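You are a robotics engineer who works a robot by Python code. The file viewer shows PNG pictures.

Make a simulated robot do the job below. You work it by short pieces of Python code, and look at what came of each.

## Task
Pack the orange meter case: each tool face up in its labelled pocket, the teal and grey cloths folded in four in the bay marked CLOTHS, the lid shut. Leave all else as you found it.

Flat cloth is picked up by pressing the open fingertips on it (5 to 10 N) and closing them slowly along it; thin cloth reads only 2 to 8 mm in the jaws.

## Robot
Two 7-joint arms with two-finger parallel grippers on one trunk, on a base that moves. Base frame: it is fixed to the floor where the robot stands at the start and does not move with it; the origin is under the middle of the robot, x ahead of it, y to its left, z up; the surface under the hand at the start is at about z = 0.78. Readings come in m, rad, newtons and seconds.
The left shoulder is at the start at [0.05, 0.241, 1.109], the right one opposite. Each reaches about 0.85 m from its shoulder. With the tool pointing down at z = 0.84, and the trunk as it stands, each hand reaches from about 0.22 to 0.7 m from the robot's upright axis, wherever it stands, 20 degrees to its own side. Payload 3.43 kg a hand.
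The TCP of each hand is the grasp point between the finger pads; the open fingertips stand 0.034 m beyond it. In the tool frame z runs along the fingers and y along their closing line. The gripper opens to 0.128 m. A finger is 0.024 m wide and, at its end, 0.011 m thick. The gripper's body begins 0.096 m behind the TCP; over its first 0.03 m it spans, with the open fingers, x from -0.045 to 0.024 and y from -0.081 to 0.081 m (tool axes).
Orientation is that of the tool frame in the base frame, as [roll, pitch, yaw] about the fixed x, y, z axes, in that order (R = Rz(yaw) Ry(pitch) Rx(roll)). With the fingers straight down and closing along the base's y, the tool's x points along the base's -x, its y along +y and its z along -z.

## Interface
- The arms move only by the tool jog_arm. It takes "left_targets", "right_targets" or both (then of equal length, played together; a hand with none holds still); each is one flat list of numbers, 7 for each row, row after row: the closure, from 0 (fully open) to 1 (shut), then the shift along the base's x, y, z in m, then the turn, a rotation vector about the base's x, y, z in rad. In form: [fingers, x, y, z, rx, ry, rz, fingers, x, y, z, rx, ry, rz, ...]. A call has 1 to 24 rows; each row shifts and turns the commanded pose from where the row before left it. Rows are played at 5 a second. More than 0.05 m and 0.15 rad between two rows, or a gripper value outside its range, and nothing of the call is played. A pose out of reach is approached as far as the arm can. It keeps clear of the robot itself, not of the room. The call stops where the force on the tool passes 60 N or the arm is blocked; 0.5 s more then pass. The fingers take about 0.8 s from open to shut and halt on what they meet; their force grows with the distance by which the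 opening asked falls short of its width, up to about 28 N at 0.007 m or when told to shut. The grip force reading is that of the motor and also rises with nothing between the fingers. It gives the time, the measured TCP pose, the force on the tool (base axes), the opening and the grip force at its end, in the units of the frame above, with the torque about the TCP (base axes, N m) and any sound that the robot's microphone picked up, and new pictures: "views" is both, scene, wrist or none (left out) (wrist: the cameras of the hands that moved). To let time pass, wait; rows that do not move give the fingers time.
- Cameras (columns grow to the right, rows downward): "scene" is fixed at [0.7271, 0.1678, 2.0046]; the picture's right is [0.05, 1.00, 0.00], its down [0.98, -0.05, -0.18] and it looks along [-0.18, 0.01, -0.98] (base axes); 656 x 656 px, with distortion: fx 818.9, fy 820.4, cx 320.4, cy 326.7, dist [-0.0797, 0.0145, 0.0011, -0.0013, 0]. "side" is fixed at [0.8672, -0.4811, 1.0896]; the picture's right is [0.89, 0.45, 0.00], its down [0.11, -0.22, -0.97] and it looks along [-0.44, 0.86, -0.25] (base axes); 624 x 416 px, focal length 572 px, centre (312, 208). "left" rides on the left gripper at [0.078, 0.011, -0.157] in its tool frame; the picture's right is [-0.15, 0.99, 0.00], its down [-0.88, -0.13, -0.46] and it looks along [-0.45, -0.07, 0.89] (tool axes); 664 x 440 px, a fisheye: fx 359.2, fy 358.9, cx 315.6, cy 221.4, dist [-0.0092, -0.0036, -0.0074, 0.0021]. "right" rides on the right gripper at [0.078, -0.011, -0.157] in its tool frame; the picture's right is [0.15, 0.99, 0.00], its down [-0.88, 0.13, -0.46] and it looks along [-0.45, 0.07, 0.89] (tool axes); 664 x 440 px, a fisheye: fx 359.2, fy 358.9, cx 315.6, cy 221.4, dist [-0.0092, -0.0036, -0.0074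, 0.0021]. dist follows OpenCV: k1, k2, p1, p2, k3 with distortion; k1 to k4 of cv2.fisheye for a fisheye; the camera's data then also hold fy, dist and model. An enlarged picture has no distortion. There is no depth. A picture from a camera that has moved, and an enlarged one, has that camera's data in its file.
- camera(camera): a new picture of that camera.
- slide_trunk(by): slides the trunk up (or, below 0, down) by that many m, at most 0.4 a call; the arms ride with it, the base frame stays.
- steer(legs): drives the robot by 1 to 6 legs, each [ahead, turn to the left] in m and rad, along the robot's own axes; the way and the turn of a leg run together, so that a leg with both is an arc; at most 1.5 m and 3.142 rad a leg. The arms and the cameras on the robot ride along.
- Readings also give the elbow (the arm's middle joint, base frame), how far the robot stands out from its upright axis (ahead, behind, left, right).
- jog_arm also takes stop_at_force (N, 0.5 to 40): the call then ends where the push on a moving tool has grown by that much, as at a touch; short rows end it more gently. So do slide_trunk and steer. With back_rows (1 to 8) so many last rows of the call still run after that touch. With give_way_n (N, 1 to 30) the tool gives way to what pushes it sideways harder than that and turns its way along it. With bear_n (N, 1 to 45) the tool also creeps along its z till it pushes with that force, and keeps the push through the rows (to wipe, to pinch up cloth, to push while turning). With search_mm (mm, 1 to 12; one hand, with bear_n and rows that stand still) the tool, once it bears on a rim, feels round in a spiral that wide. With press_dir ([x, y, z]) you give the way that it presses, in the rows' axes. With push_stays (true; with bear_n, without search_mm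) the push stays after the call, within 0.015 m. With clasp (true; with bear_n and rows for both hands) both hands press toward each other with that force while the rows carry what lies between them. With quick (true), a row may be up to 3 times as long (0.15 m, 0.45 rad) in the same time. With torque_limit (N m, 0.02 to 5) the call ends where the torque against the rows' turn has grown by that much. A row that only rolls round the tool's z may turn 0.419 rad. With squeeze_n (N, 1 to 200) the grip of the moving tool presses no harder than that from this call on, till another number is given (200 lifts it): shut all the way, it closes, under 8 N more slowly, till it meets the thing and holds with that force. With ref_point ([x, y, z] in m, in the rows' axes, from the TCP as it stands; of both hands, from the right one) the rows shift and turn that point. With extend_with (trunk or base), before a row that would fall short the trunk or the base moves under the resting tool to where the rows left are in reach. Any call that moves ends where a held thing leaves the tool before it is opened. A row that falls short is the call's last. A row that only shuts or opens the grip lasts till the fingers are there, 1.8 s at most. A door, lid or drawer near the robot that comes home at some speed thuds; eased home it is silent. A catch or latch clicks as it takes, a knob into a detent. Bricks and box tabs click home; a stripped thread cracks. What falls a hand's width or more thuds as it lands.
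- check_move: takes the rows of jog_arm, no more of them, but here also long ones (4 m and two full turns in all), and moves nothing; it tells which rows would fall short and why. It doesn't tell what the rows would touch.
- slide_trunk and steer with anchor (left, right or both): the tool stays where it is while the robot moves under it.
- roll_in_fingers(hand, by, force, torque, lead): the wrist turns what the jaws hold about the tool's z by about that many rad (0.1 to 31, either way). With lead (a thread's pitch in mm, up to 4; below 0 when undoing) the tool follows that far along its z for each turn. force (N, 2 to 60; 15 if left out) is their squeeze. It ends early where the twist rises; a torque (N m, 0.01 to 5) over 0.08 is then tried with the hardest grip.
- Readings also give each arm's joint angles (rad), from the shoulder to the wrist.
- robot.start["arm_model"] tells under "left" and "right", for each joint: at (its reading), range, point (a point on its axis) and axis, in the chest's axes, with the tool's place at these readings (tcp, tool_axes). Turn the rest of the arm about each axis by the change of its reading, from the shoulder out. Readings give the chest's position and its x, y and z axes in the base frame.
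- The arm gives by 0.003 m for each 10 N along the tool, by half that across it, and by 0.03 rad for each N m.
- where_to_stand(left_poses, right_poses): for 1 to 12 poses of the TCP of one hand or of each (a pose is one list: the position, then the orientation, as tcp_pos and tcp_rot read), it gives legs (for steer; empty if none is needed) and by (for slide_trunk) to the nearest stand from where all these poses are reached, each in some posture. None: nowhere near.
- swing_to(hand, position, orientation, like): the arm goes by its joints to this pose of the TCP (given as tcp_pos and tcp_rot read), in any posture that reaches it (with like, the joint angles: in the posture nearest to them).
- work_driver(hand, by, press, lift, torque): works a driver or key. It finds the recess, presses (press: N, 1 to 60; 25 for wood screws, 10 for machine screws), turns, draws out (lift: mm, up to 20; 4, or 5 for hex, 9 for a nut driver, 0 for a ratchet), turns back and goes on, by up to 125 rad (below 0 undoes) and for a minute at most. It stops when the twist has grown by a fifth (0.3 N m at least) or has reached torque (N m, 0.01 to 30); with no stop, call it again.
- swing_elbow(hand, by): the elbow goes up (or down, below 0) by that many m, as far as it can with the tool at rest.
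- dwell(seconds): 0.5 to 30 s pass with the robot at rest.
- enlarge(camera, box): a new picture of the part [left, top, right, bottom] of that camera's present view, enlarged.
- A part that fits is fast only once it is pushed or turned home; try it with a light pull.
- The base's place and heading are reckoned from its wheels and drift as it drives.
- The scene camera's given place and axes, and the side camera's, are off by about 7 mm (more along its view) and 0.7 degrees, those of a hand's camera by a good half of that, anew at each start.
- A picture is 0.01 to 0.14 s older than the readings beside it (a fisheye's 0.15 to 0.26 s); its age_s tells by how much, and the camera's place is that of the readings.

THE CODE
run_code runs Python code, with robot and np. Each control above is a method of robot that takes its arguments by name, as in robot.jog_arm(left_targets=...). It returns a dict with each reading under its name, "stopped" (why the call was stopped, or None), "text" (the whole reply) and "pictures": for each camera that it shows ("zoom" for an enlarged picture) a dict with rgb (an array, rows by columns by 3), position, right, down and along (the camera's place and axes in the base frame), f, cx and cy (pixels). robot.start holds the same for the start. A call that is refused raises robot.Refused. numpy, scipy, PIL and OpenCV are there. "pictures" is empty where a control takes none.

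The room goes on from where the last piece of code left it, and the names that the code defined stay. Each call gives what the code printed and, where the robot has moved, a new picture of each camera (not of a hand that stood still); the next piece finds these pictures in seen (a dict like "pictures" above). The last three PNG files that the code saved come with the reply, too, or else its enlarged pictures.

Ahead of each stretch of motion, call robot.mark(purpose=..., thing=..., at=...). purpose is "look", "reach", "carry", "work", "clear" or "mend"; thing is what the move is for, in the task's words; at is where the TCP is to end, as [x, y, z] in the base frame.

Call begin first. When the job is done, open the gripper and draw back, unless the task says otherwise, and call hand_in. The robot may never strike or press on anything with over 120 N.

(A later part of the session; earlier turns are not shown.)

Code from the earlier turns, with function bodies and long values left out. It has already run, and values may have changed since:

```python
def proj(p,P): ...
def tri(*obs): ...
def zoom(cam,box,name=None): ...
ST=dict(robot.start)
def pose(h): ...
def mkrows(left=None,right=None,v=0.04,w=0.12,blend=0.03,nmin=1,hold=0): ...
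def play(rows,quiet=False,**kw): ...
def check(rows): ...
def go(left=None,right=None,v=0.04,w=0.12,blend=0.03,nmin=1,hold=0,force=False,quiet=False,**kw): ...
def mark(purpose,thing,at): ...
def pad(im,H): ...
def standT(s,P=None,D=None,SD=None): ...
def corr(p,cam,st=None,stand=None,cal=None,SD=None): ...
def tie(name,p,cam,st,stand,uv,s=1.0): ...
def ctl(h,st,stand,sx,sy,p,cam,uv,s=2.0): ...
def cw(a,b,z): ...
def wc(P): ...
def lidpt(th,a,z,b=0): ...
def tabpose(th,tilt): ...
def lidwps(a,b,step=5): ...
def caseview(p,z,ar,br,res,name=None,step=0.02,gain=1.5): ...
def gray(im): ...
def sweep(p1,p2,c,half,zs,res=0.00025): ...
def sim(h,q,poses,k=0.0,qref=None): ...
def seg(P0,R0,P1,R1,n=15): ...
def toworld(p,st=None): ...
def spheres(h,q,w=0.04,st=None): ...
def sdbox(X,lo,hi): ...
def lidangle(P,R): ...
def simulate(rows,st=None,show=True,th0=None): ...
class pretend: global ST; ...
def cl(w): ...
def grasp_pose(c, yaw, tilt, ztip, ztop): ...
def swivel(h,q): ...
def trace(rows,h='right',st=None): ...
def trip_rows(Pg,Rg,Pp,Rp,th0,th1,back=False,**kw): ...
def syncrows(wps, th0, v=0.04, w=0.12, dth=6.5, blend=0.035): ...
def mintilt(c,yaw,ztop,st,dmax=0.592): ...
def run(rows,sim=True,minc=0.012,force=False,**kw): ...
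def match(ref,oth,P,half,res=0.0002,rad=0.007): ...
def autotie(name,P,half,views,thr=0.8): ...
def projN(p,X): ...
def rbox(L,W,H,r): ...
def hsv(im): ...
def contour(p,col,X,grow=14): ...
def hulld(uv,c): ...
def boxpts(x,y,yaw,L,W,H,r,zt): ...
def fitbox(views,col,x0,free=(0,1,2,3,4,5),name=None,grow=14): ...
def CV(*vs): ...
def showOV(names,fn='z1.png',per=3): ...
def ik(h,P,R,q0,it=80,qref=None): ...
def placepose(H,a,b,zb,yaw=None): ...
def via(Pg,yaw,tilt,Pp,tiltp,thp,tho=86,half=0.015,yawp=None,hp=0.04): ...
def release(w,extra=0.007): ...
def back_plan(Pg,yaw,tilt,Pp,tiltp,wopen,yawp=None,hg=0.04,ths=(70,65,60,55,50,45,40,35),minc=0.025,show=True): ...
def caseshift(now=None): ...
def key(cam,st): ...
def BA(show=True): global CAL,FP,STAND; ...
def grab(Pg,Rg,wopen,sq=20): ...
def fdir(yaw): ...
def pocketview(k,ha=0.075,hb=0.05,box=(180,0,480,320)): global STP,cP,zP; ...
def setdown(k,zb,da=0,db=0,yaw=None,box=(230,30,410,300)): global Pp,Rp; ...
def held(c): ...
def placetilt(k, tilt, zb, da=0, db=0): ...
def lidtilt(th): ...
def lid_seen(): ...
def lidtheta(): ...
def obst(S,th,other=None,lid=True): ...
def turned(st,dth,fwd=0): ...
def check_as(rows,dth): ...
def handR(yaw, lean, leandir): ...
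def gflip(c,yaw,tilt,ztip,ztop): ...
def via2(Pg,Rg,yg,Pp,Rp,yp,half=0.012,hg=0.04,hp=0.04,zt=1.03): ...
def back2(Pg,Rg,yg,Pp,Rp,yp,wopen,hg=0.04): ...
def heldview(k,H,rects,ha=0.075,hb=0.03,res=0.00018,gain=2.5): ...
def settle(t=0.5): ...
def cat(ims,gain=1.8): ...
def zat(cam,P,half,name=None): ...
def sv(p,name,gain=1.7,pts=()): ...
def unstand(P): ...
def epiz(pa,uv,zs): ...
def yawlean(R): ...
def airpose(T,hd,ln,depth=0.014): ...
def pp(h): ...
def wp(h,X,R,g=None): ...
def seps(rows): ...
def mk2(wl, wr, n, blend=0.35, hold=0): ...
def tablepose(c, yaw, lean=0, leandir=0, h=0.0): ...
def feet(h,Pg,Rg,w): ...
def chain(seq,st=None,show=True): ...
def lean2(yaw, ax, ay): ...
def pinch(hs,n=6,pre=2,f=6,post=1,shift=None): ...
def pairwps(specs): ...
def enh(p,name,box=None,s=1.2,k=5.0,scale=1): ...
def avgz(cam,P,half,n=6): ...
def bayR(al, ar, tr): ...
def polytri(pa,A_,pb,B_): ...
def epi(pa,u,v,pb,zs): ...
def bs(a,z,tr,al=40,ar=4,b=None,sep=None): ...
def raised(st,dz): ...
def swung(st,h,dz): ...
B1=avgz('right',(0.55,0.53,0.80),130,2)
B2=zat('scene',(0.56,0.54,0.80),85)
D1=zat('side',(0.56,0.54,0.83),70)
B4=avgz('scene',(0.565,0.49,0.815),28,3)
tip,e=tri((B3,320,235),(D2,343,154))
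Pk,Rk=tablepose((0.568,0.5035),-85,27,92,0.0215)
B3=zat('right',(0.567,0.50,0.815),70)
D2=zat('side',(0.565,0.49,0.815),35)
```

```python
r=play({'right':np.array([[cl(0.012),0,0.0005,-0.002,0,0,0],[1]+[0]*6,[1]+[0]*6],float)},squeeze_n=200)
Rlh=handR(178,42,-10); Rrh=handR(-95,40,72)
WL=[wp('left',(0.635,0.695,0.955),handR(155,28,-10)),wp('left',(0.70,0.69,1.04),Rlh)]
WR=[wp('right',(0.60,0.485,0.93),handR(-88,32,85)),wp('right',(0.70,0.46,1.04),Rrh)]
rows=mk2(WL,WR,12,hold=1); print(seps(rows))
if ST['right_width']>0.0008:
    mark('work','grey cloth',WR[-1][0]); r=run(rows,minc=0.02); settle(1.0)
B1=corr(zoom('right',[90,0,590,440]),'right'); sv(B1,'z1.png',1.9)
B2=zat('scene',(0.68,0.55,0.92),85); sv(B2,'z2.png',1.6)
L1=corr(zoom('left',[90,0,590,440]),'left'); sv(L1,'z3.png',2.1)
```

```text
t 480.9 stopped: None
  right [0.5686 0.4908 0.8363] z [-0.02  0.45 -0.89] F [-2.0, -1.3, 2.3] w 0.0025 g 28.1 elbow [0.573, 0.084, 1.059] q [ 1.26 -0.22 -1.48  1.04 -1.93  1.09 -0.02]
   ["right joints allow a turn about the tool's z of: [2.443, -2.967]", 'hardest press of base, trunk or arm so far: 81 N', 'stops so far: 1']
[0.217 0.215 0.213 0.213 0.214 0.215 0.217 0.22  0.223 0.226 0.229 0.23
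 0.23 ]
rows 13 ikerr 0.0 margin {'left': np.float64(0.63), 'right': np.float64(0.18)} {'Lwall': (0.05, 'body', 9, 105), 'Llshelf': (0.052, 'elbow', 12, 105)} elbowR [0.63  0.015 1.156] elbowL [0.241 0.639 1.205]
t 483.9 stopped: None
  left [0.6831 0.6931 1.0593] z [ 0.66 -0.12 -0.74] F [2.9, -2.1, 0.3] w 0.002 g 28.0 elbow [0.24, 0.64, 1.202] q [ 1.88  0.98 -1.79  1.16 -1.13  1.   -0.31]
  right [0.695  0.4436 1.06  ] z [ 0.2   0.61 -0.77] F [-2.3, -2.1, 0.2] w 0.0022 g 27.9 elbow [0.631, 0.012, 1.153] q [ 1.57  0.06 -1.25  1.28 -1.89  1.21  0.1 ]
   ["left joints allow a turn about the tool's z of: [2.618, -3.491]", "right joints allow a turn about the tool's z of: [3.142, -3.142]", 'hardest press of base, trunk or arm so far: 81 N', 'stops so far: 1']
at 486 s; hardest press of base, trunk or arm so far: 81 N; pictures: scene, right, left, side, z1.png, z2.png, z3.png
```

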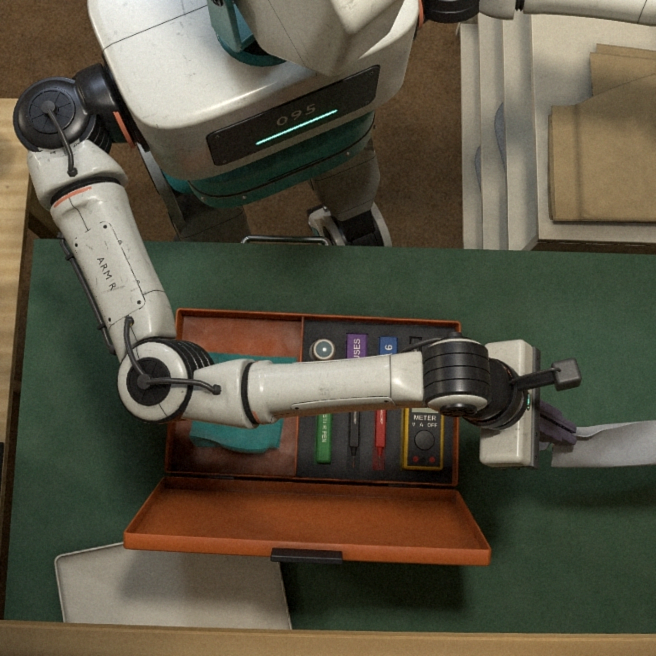

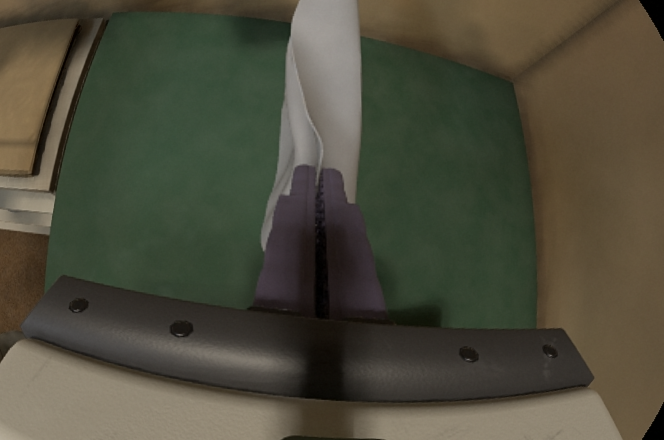

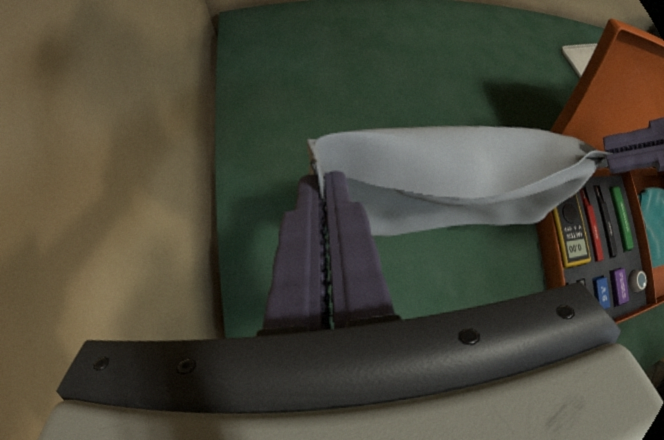

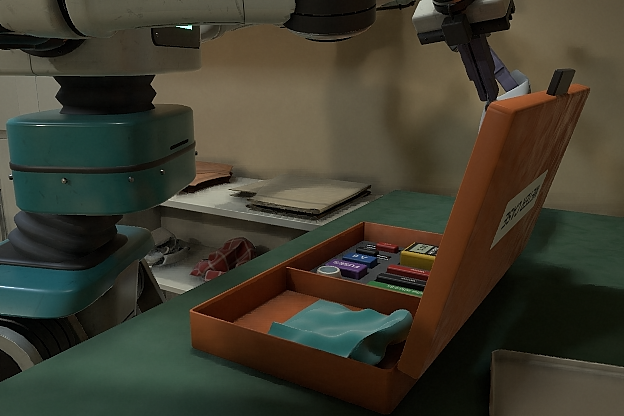

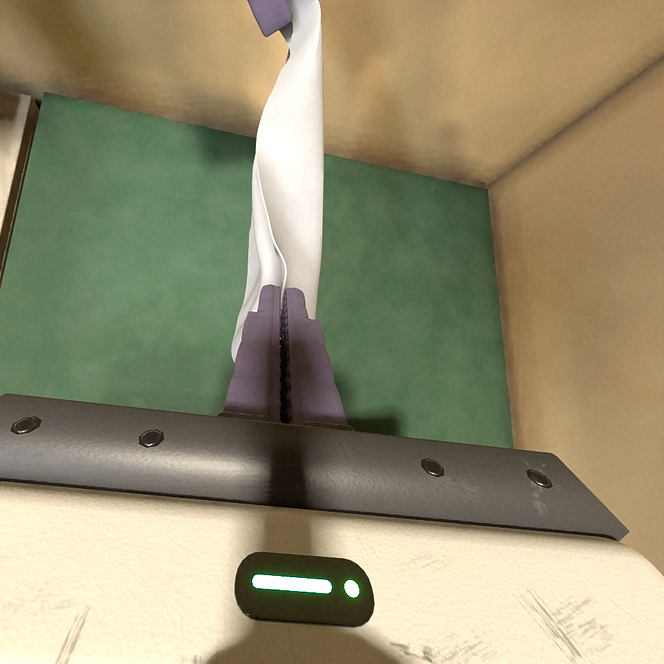

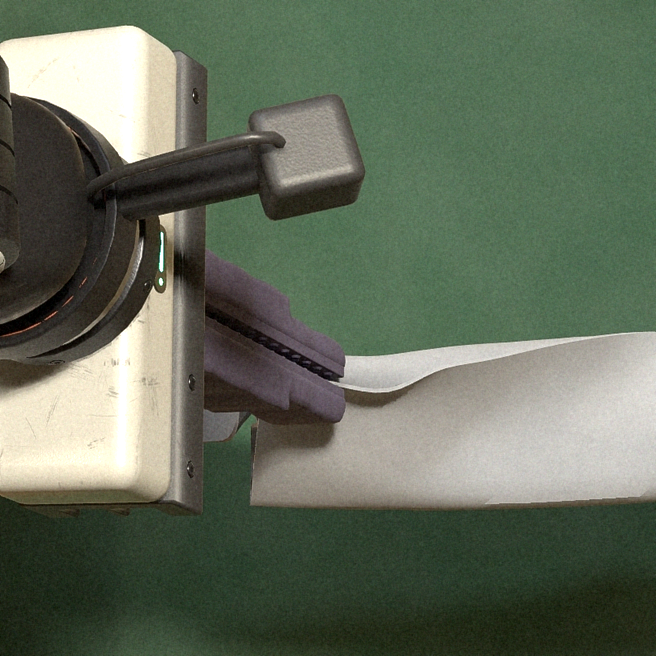

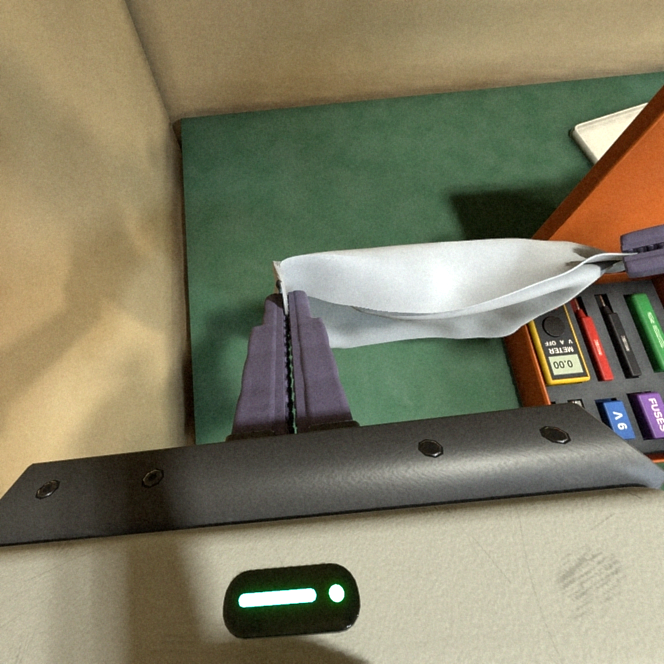

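```python
L2=avgz('left',pp('right')+[0,0.02,-0.02],55,3); sv(L2,'z1.png',2.2)
B3=avgz('right',pp('right')+[0,0.0,-0.02],90,3); sv(B3,'z2.png',1.7)
D2=avgz('side',pp('right')+[0,0.0,-0.02],40,3); sv(D2,'z3.png',2.2)
```

```text
at 486 s; hardest press of base, trunk or arm so far: 81 N; pictures: z1.png, z2.png, z3.png
```

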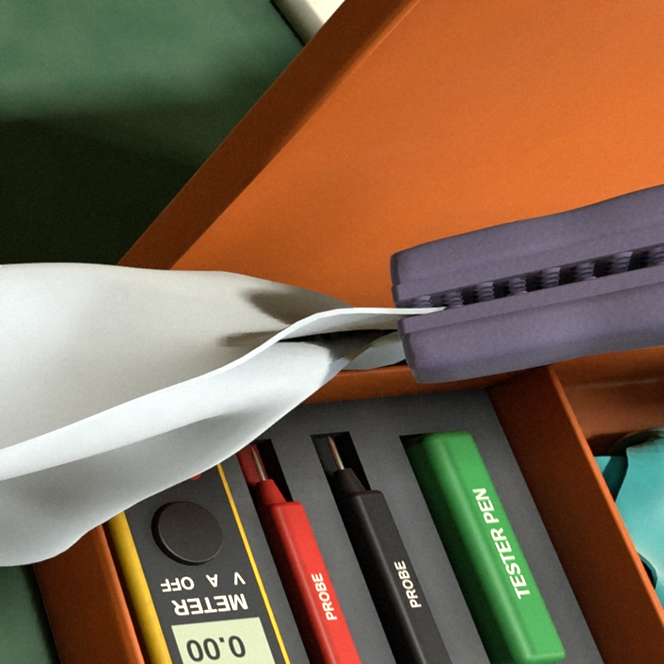

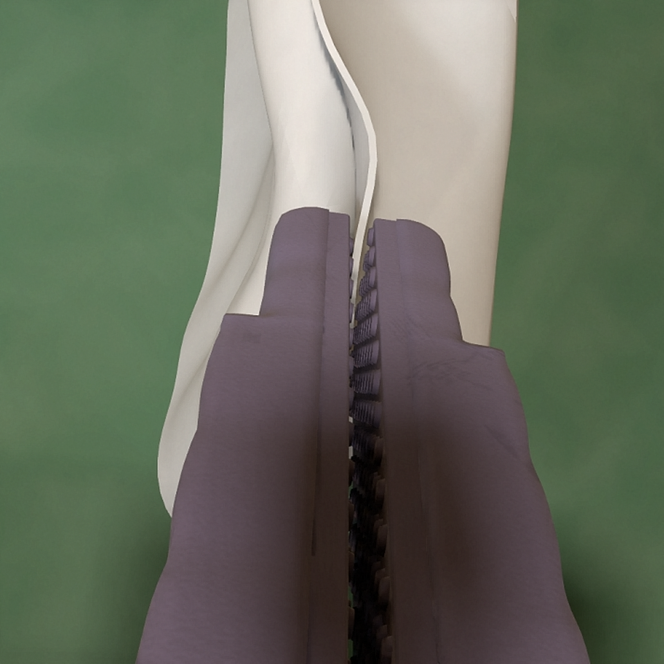

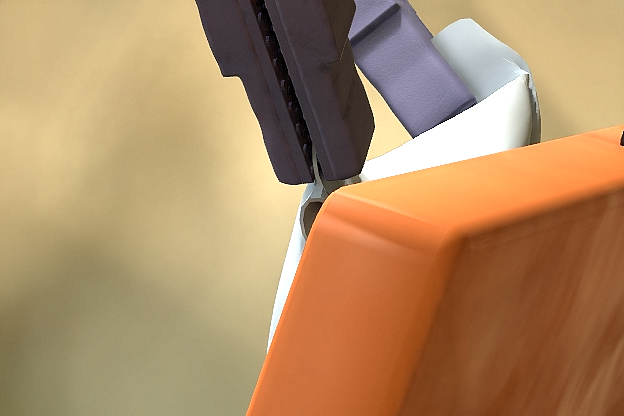

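```python
mark('mend','grey cloth',pose('right')[0])
r=play({'right':np.array([[1]+[0]*6]*5,float)},squeeze_n=1)
L2=zat('left',pp('right')+[0,0.06,-0.04],130); sv(L2,'z1.png',2.2)
D2=zat('side',pp('right')+[0,0.0,-0.02],40); sv(D2,'z3.png',2.2)
```

```text
t 486.6 stopped: None
  right [0.6948 0.4438 1.0596] z [ 0.2   0.61 -0.77] F [-2.0, -1.8, 0.9] w 0.003 g 3.3 elbow [0.631, 0.012, 1.153] q [ 1.57  0.06 -1.25  1.28 -1.89  1.21  0.1 ]
   ["right joints allow a turn about the tool's z of: [3.142, -3.142]", 'hardest press of base, trunk or arm so far: 81 N', 'stops so far: 1']
at 487 s; hardest press of base, trunk or arm so far: 81 N; pictures: scene, side, z1.png, z3.png
```

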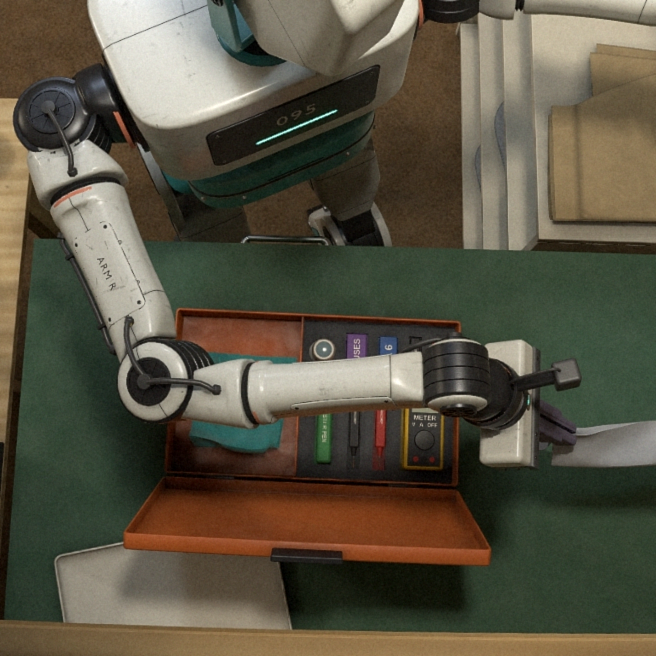

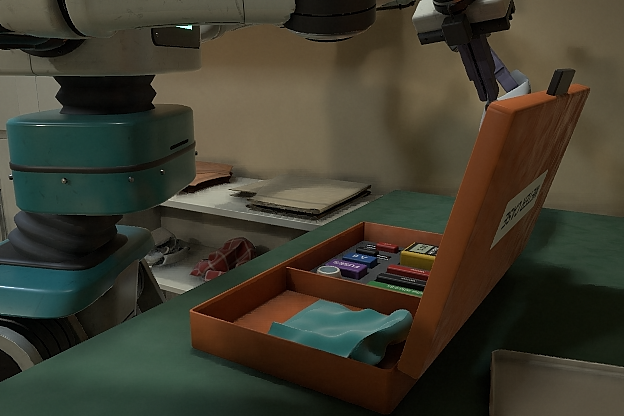

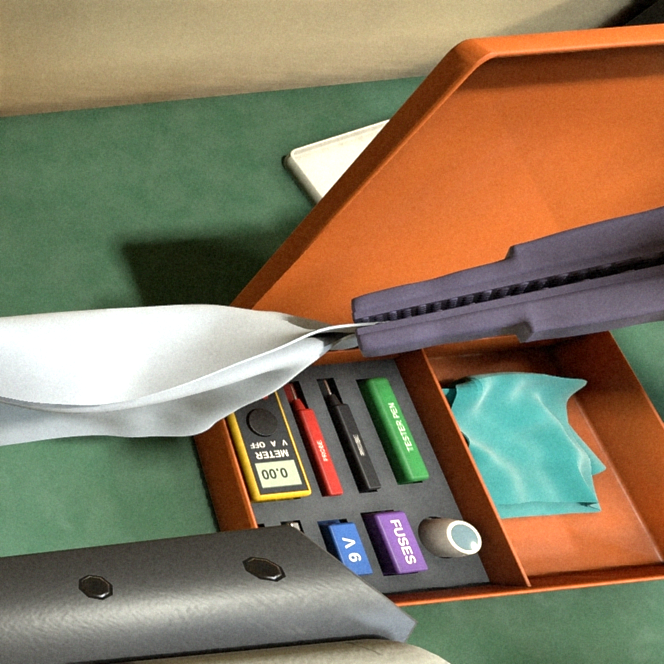

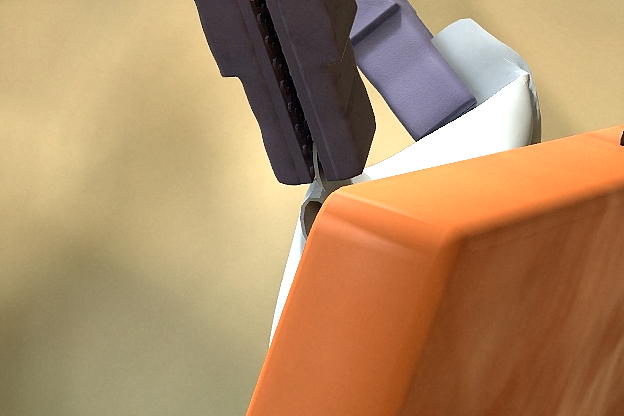

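```python
r=play({'right':np.array([[1]+[0]*6]*2,float)},squeeze_n=200,quiet=True)
WL=[wp('left',(0.62,0.695,1.03),handR(178,38,-8))]; WR=[wp('right',(0.62,0.455,1.045),handR(-92,42,80))]
mark('look','grey cloth',WR[-1][0])
r=run(mk2(WL,WR,5,hold=1),minc=0.02); settle(1.0)
D2=avgz('side',(0.62,0.52,0.95),85,2); sv(D2,'z1.png',2.0)
D3=avgz('side',pp('right')+[0.01,0.0,-0.025],30,3); sv(D3,'z2.png',2.0)
B2=zat('scene',(0.62,0.53,0.95),70); sv(B2,'z3.png',1.6)
```

```text
rows 6 ikerr 0.0 margin {'left': np.float64(0.73), 'right': np.float64(0.46)} {'Lwall': (0.051, 'body', 5, 105), 'Llshelf': (0.034, 'wrist', 5, 105)} elbowR [0.634 0.004 1.145] elbowL [0.171 0.65  1.195]
t 488.7 stopped: None
  left [0.6046 0.697  1.0505] z [ 0.61 -0.09 -0.79] F [4.4, -1.8, 3.2] w 0.002 g 28.2 elbow [0.17, 0.65, 1.197] q [ 1.98  1.2  -1.86  1.43 -1.22  1.06 -0.25]
  right [0.6167 0.438  1.0641] z [ 0.12  0.66 -0.74] F [-1.3, -0.7, 1.5] w 0.0022 g 28.1 elbow [0.635, 0.001, 1.145] q [ 1.53  0.1  -1.24  1.53 -1.91  1.22  0.28]
   ["left joints allow a turn about the tool's z of: [2.793, -3.316]", "right joints allow a turn about the tool's z of: [2.967, -3.316]", 'hardest press of base, trunk or arm so far: 81 N', 'stops so far: 1']
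at 490 s; hardest press of base, trunk or arm so far: 81 N; pictures: scene, right, left, side, z1.png, z2.png, z3.png
```

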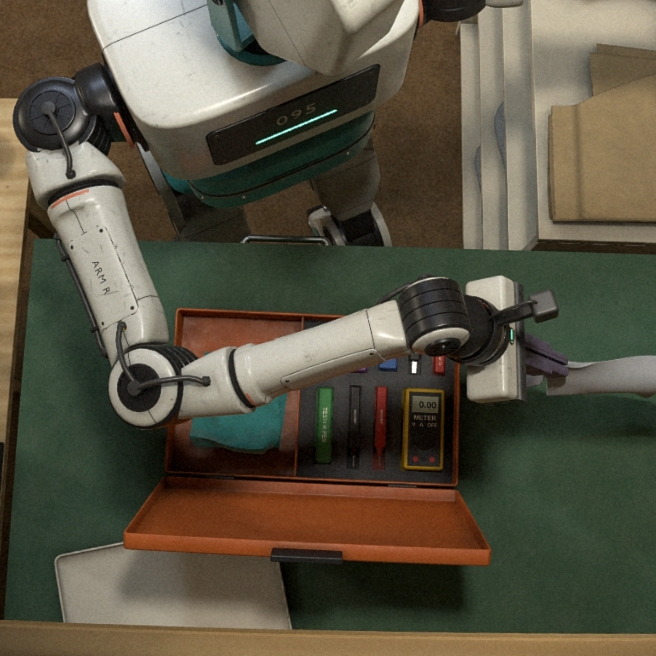

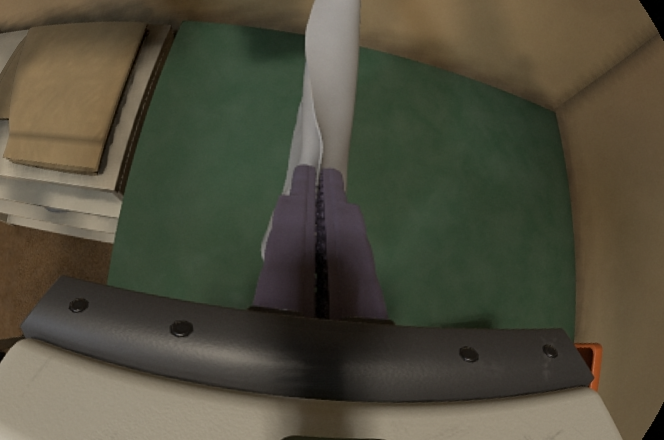

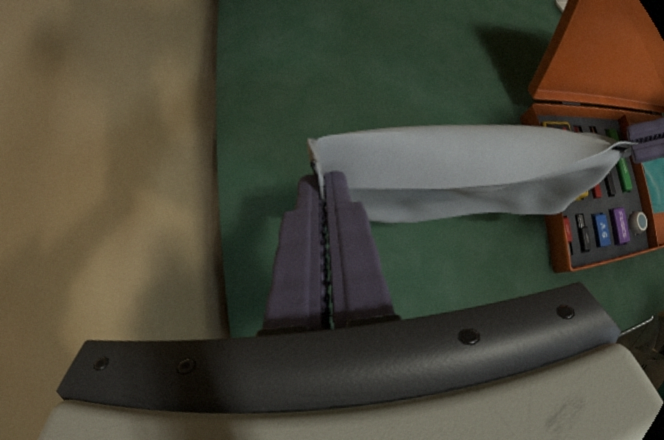

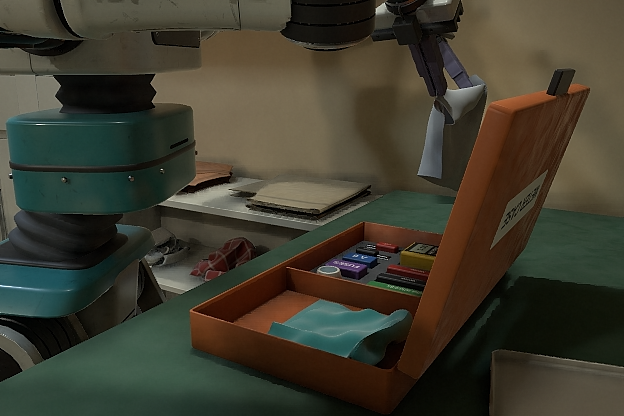

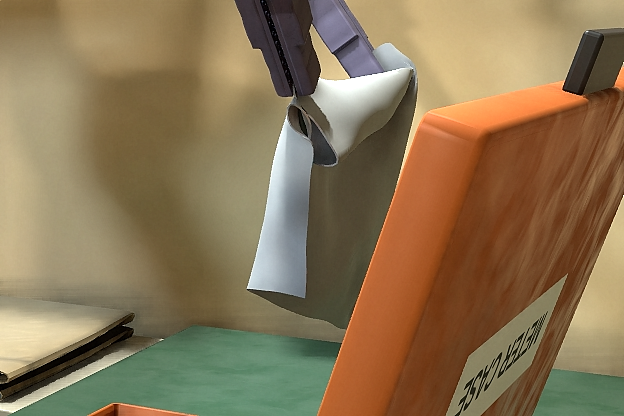

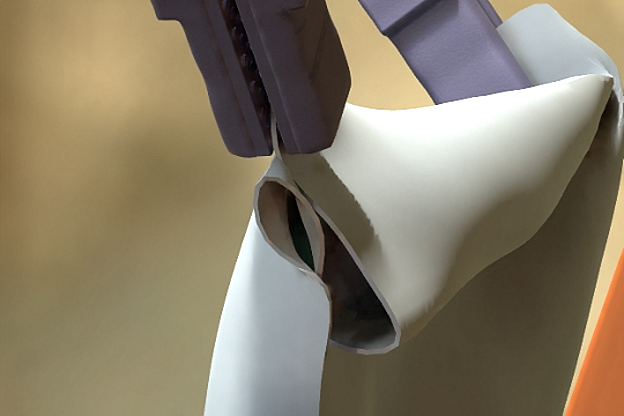

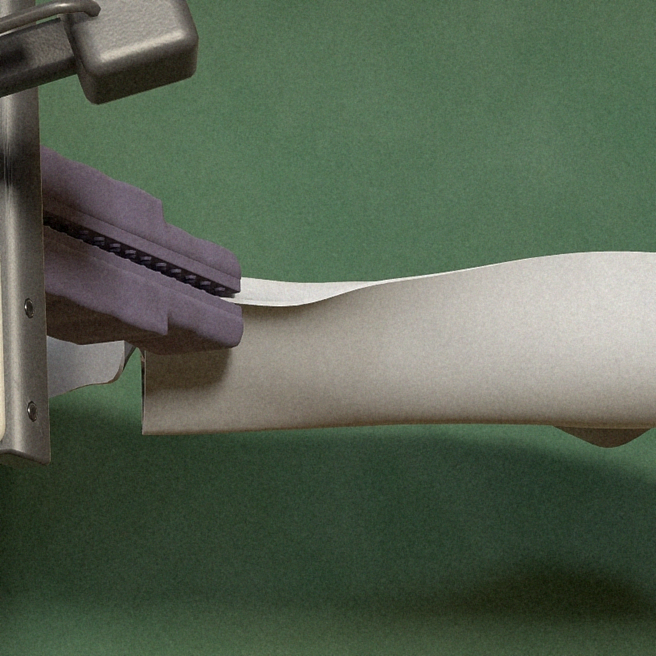

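```python
WL=[wp('left',(0.695,0.695,1.02),handR(178,42,-10)),wp('left',(0.665,0.695,0.975),handR(178,38,-10)),wp('left',(0.575,0.695,0.90),handR(178,30,-15)),wp('left',(0.47,0.69,0.818),handR(176,22,-30))]
WR=[wp('right',(0.69,0.463,0.975),handR(-92,40,78)),wp('right',(0.67,0.462,0.925),handR(-90,38,80)),wp('right',(0.62,0.465,0.865),handR(-85,36,85)),wp('right',(0.565,0.474,0.822),handR(-75,34,100))]
rows=mk2(WL,WR,19,blend=0.5,hold=1); print(seps(rows))
mark('mend','grey cloth',WR[-1][0])
r=run(rows,minc=0.02); settle()
B2=zat('scene',(0.60,0.56,0.80),120); sv(B2,'z1.png',1.5)
D3=avgz('side',(0.59,0.47,0.81),45,2); sv(D3,'z2.png',2.0)
L1=corr(zoom('left',[150,0,650,300]),'left'); sv(L1,'z3.png',2.1)
```

```text
[0.239 0.237 0.236 0.236 0.236 0.237 0.238 0.238 0.237 0.237 0.237 0.236
 0.236 0.235 0.234 0.234 0.235 0.235 0.236 0.236]
rows 20 ikerr 0.0 margin {'left': np.float64(0.54), 'right': np.float64(0.37)} {'Lwall': (0.038, 'wrist', 19, 105), 'Llshelf': (0.037, 'wrist', 0, 105)} elbowR [0.601 0.033 1.044] elbowL [0.114 0.65  1.151]
t 494.2 stopped: None
  left [0.4607 0.6956 0.8418] z [ 0.32 -0.18 -0.93] F [2.8, -1.4, 1.9] w 0.002 g 28.0 elbow [0.112, 0.65, 1.149] q [ 1.68  1.42 -1.98  1.56 -1.24  1.01 -0.45]
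  right [0.5676 0.4594 0.843 ] z [-0.09  0.56 -0.83] F [-1.3, -1.1, 2.3] w 0.0022 g 28.1 elbow [0.603, 0.028, 1.043] q [ 1.21 -0.02 -1.46  1.3  -1.91  0.98 -0.17]
   ["left joints allow a turn about the tool's z of: [2.443, -3.491]", "right joints allow a turn about the tool's z of: [3.491, -2.793]", 'hardest press of base, trunk or arm so far: 81 N', 'stops so far: 1']
at 495 s; hardest press of base, trunk or arm so far: 81 N; pictures: scene, right, left, side, z1.png, z2.png, z3.png
```

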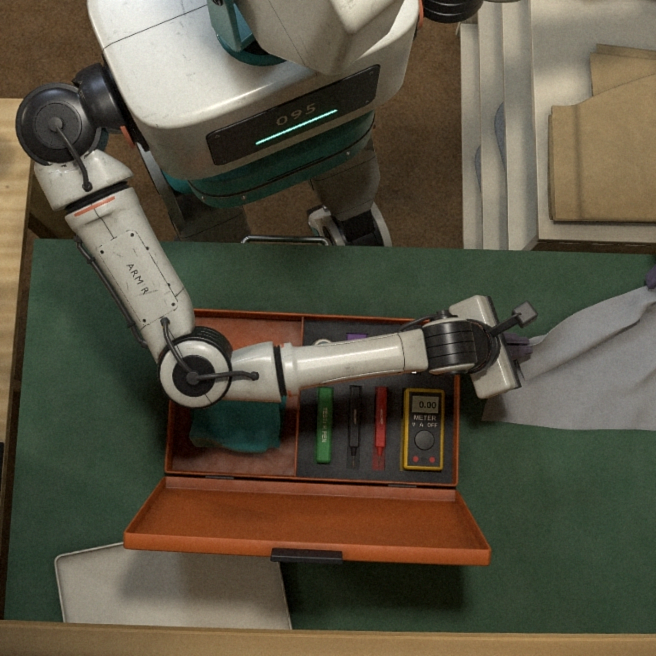

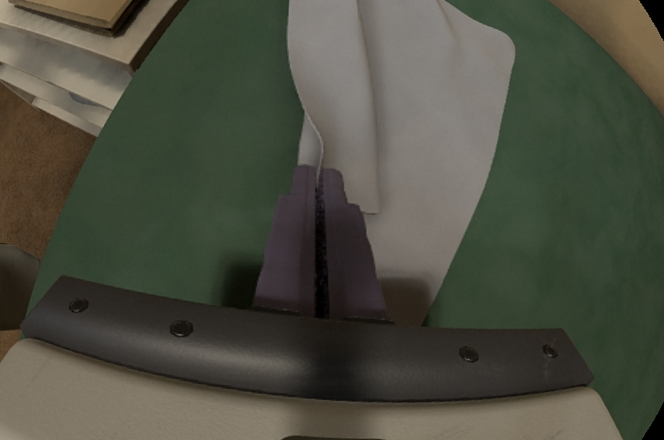

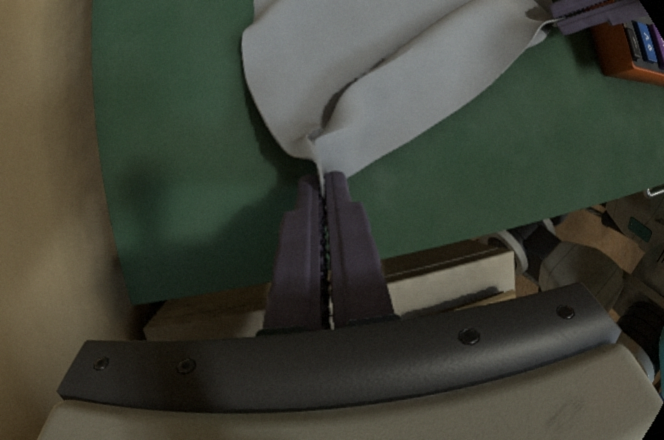

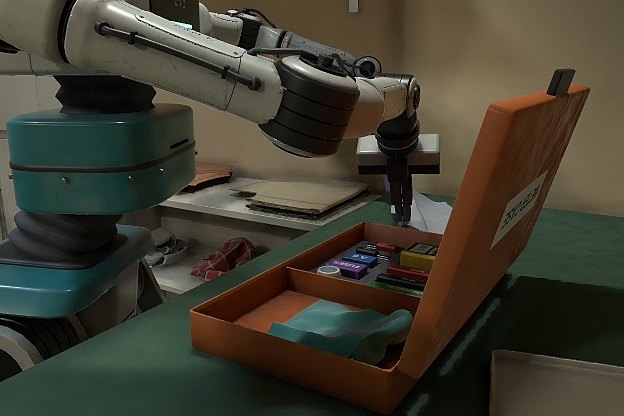

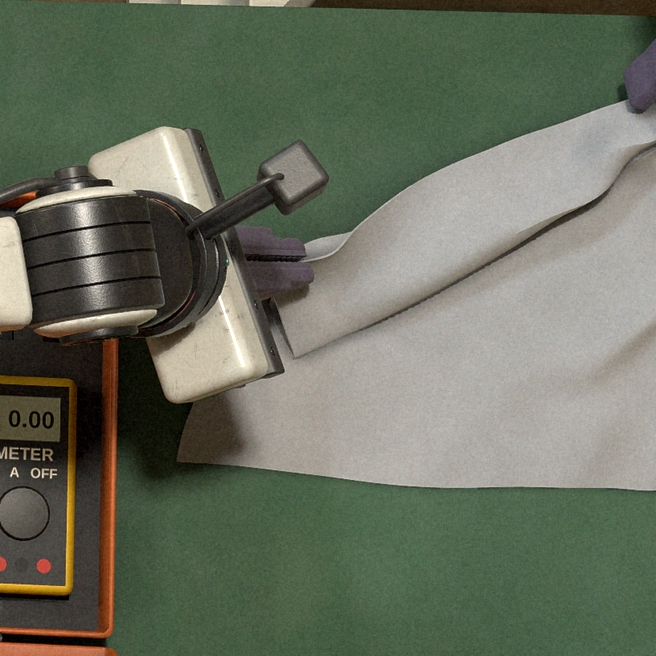

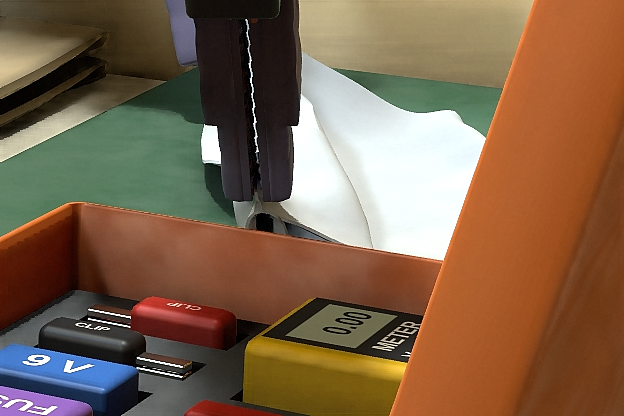

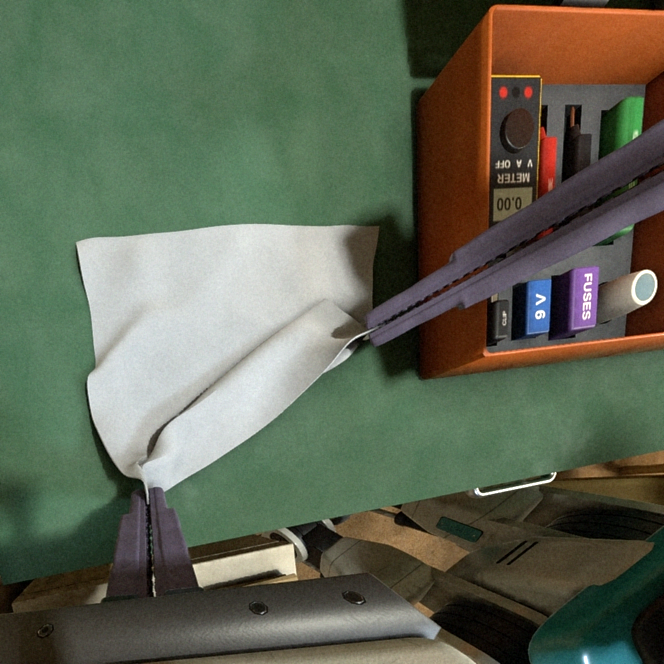

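```python
r=play({'right':np.array([[cl(0.014),0,0,-0.001,0,0,0],[cl(0.014)]+[0]*6,[cl(0.014)]+[0]*6],float)}); settle()
D3=avgz('side',(0.57,0.47,0.815),25,3); sv(D3,'z1.png',1.7)
B3=zat('right',pp('right'),75); sv(B3,'z2.png',1.7)
L2=avgz('left',pp('right')+[0,0.01,-0.01],45,3); sv(L2,'z3.png',2.0)
```

```text
t 495.8 stopped: None
  right [0.5679 0.4594 0.8423] z [-0.09  0.56 -0.83] F [-0.7, -1.2, 1.5] w 0.0143 g 0.1 elbow [0.603, 0.028, 1.043] q [ 1.21 -0.02 -1.47  1.3  -1.91  0.98 -0.17]
   ["right joints allow a turn about the tool's z of: [3.491, -2.793]", 'hardest press of base, trunk or arm so far: 81 N', 'stops so far: 1']
at 496 s; hardest press of base, trunk or arm so far: 81 N; pictures: scene, right, side, z1.png, z2.png, z3.png
```

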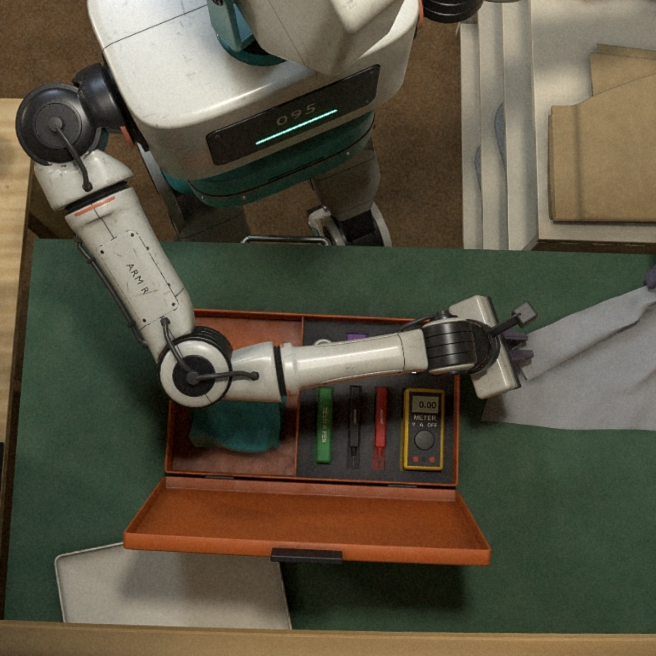

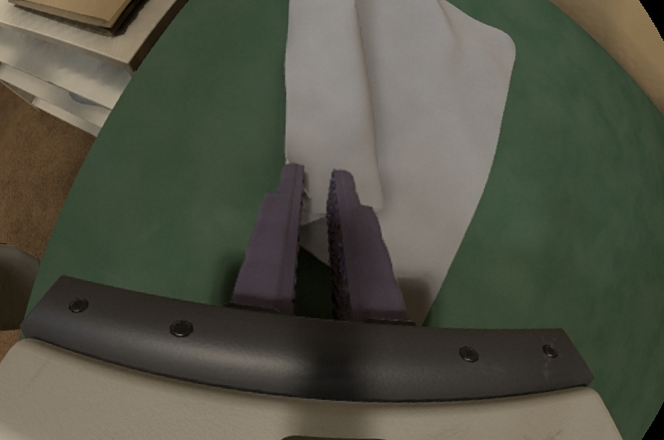

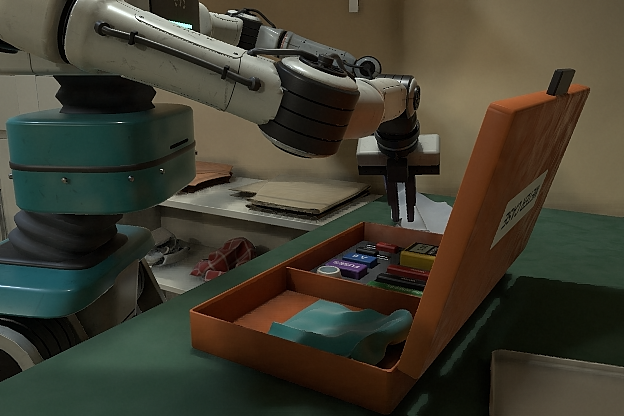

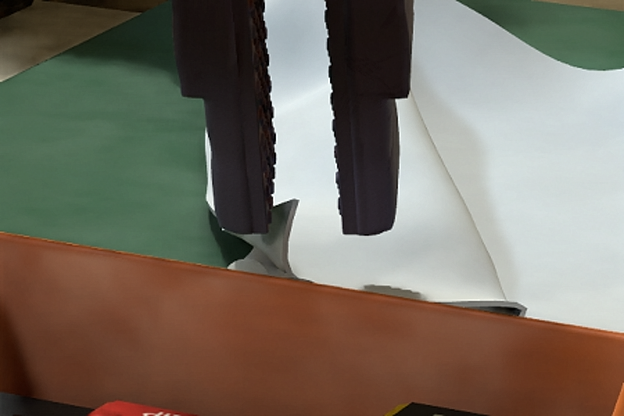

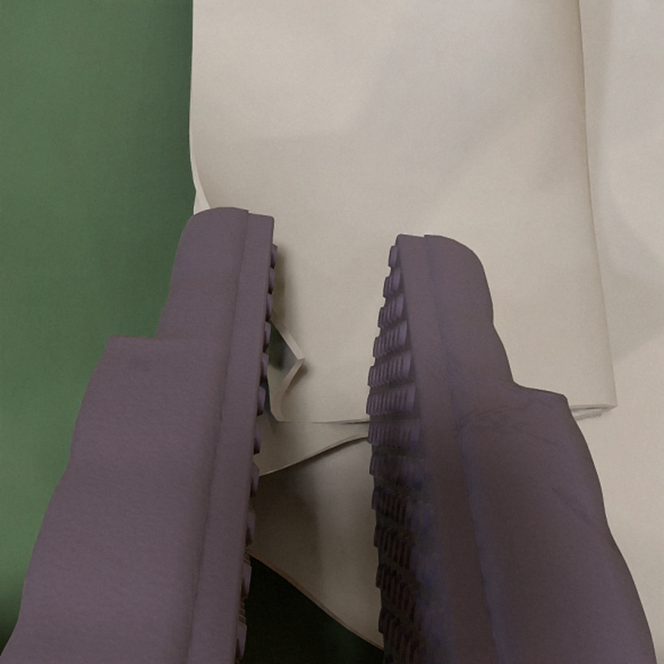

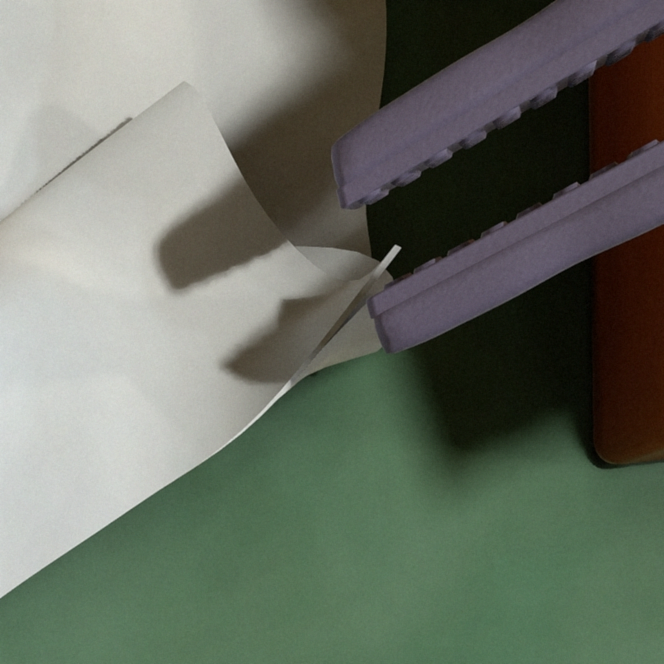

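```python
P,R=pose('right'); tc=P+R[:,2]*0.034
def tl(X): return (R.T@(np.array(X)-tc)).round(4)
tip,e=tri((D3,297,200),(B3,302,358),(L2,400,247)); print('tip',tip,e,tl(tip))
for nm,o in(('rim base',((D3,292,275),(B3,280,420))),):
    X,e=tri(*o); print(nm,X,e,tl(X))
polytri(L2,[(340,322),(290,383),(250,425),(215,455)],D3,[(297,200),(270,210),(225,230),(210,205),(206,130)])
print('arch'); polytri(L2,[(300,247),(350,250),(385,268)],B3,[(370,435),(330,447),(262,475),(240,490)])
print('low edge',tc-R[:,0]*0.011,tc+R[:,0]*0.011,R[:,1])
```

```text
tip [0.5639 0.4706 0.8169] [0.0016, 0.0012, 0.0011] [-0.0044 -0.0024 -0.0064]
rim base [0.5652 0.4657 0.8005] [0.0013, 0.0013] [-0.0178 -0.0033  0.0042]
(340, 322) [0.5555 0.4752 0.8104] 0.0
(290, 383) [0.5481 0.4818 0.8055] 0.0001
(250, 425) [0.5426 0.4888 0.803 ] 0.0
(215, 455) [0.5386 0.4968 0.8027] 0.0
arch
(300, 247) [0.5756 0.4675 0.798 ] 0.0
(350, 250) [0.5708 0.4632 0.8036] 0.0001
(385, 268) [0.5656 0.458  0.8052] 0.0001
low edge [0.5672 0.4695 0.808 ] [0.5621 0.487  0.8204] [0.9688 0.2422 0.0535]
at 496 s; hardest press of base, trunk or arm so far: 81 N; pictures: none, as the robot has not moved
```

```python
Pk,Rk=tablepose((0.5585,0.4815),-64,32,110,0.0218)
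mark('mend','grey cloth',Pk)
r=go(right=[(Pk+[0,0,0.003],Rk,cl(0.018)),(Pk,Rk)],v=0.008,nmin=4,blend=0.002)
D3=zat('side',(0.565,0.47,0.812),25); sv(D3,'z1.png',1.7)
r=play({'right':np.array([[1]+[0]*6]*2,float)},squeeze_n=200)
if ST['right_width']>0.0008:
    r=go(right=[wp('right',(0.54,0.470,0.845),handR(-72,33,103))],v=0.012); settle()
D3=zat('side',(0.56,0.47,0.82),40); sv(D3,'z2.png',1.7)
L2=zat('left',pp('right')+[0.02,0.02,-0.02],70); sv(L2,'z3.png',2.0)
```

```text
t 497.4 stopped: None
  right [0.5645 0.4653 0.8389] z [-0.18  0.5  -0.85] F [-1.1, -0.5, 1.2] w 0.0182 g 0.0 elbow [0.594, 0.048, 1.048] q [ 1.23 -0.09 -1.44  1.14 -1.75  1.04 -0.49]
   ["right joints allow a turn about the tool's z of: [3.665, -2.443]", 'hardest press of base, trunk or arm so far: 81 N', 'stops so far: 1']
t 498.1 stopped: None
  right [0.5644 0.4653 0.8383] z [-0.18  0.5  -0.85] F [-0.4, -0.3, 1.4] w 0.0013 g 27.7 elbow [0.594, 0.048, 1.048] q [ 1.22 -0.09 -1.44  1.14 -1.75  1.04 -0.49]
   ["right joints allow a turn about the tool's z of: [3.665, -2.443]", 'hardest press of base, trunk or arm so far: 81 N', 'stops so far: 1']
t 499.4 stopped: None
  right [0.543  0.4569 0.8665] z [-0.13  0.53 -0.84] F [0.7, 0.6, 0.2] w 0.0013 g 27.8 elbow [0.605, 0.034, 1.057] q [ 1.26 -0.03 -1.46  1.35 -1.86  1.04 -0.15]
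   ["right joints allow a turn about the tool's z of: [3.316, -2.793]", 'hardest press of base, trunk or arm so far: 81 N', 'stops so far: 1']
at 500 s; hardest press of base, trunk or arm so far: 81 N; pictures: scene, right, side, z1.png, z2.png, z3.png
```

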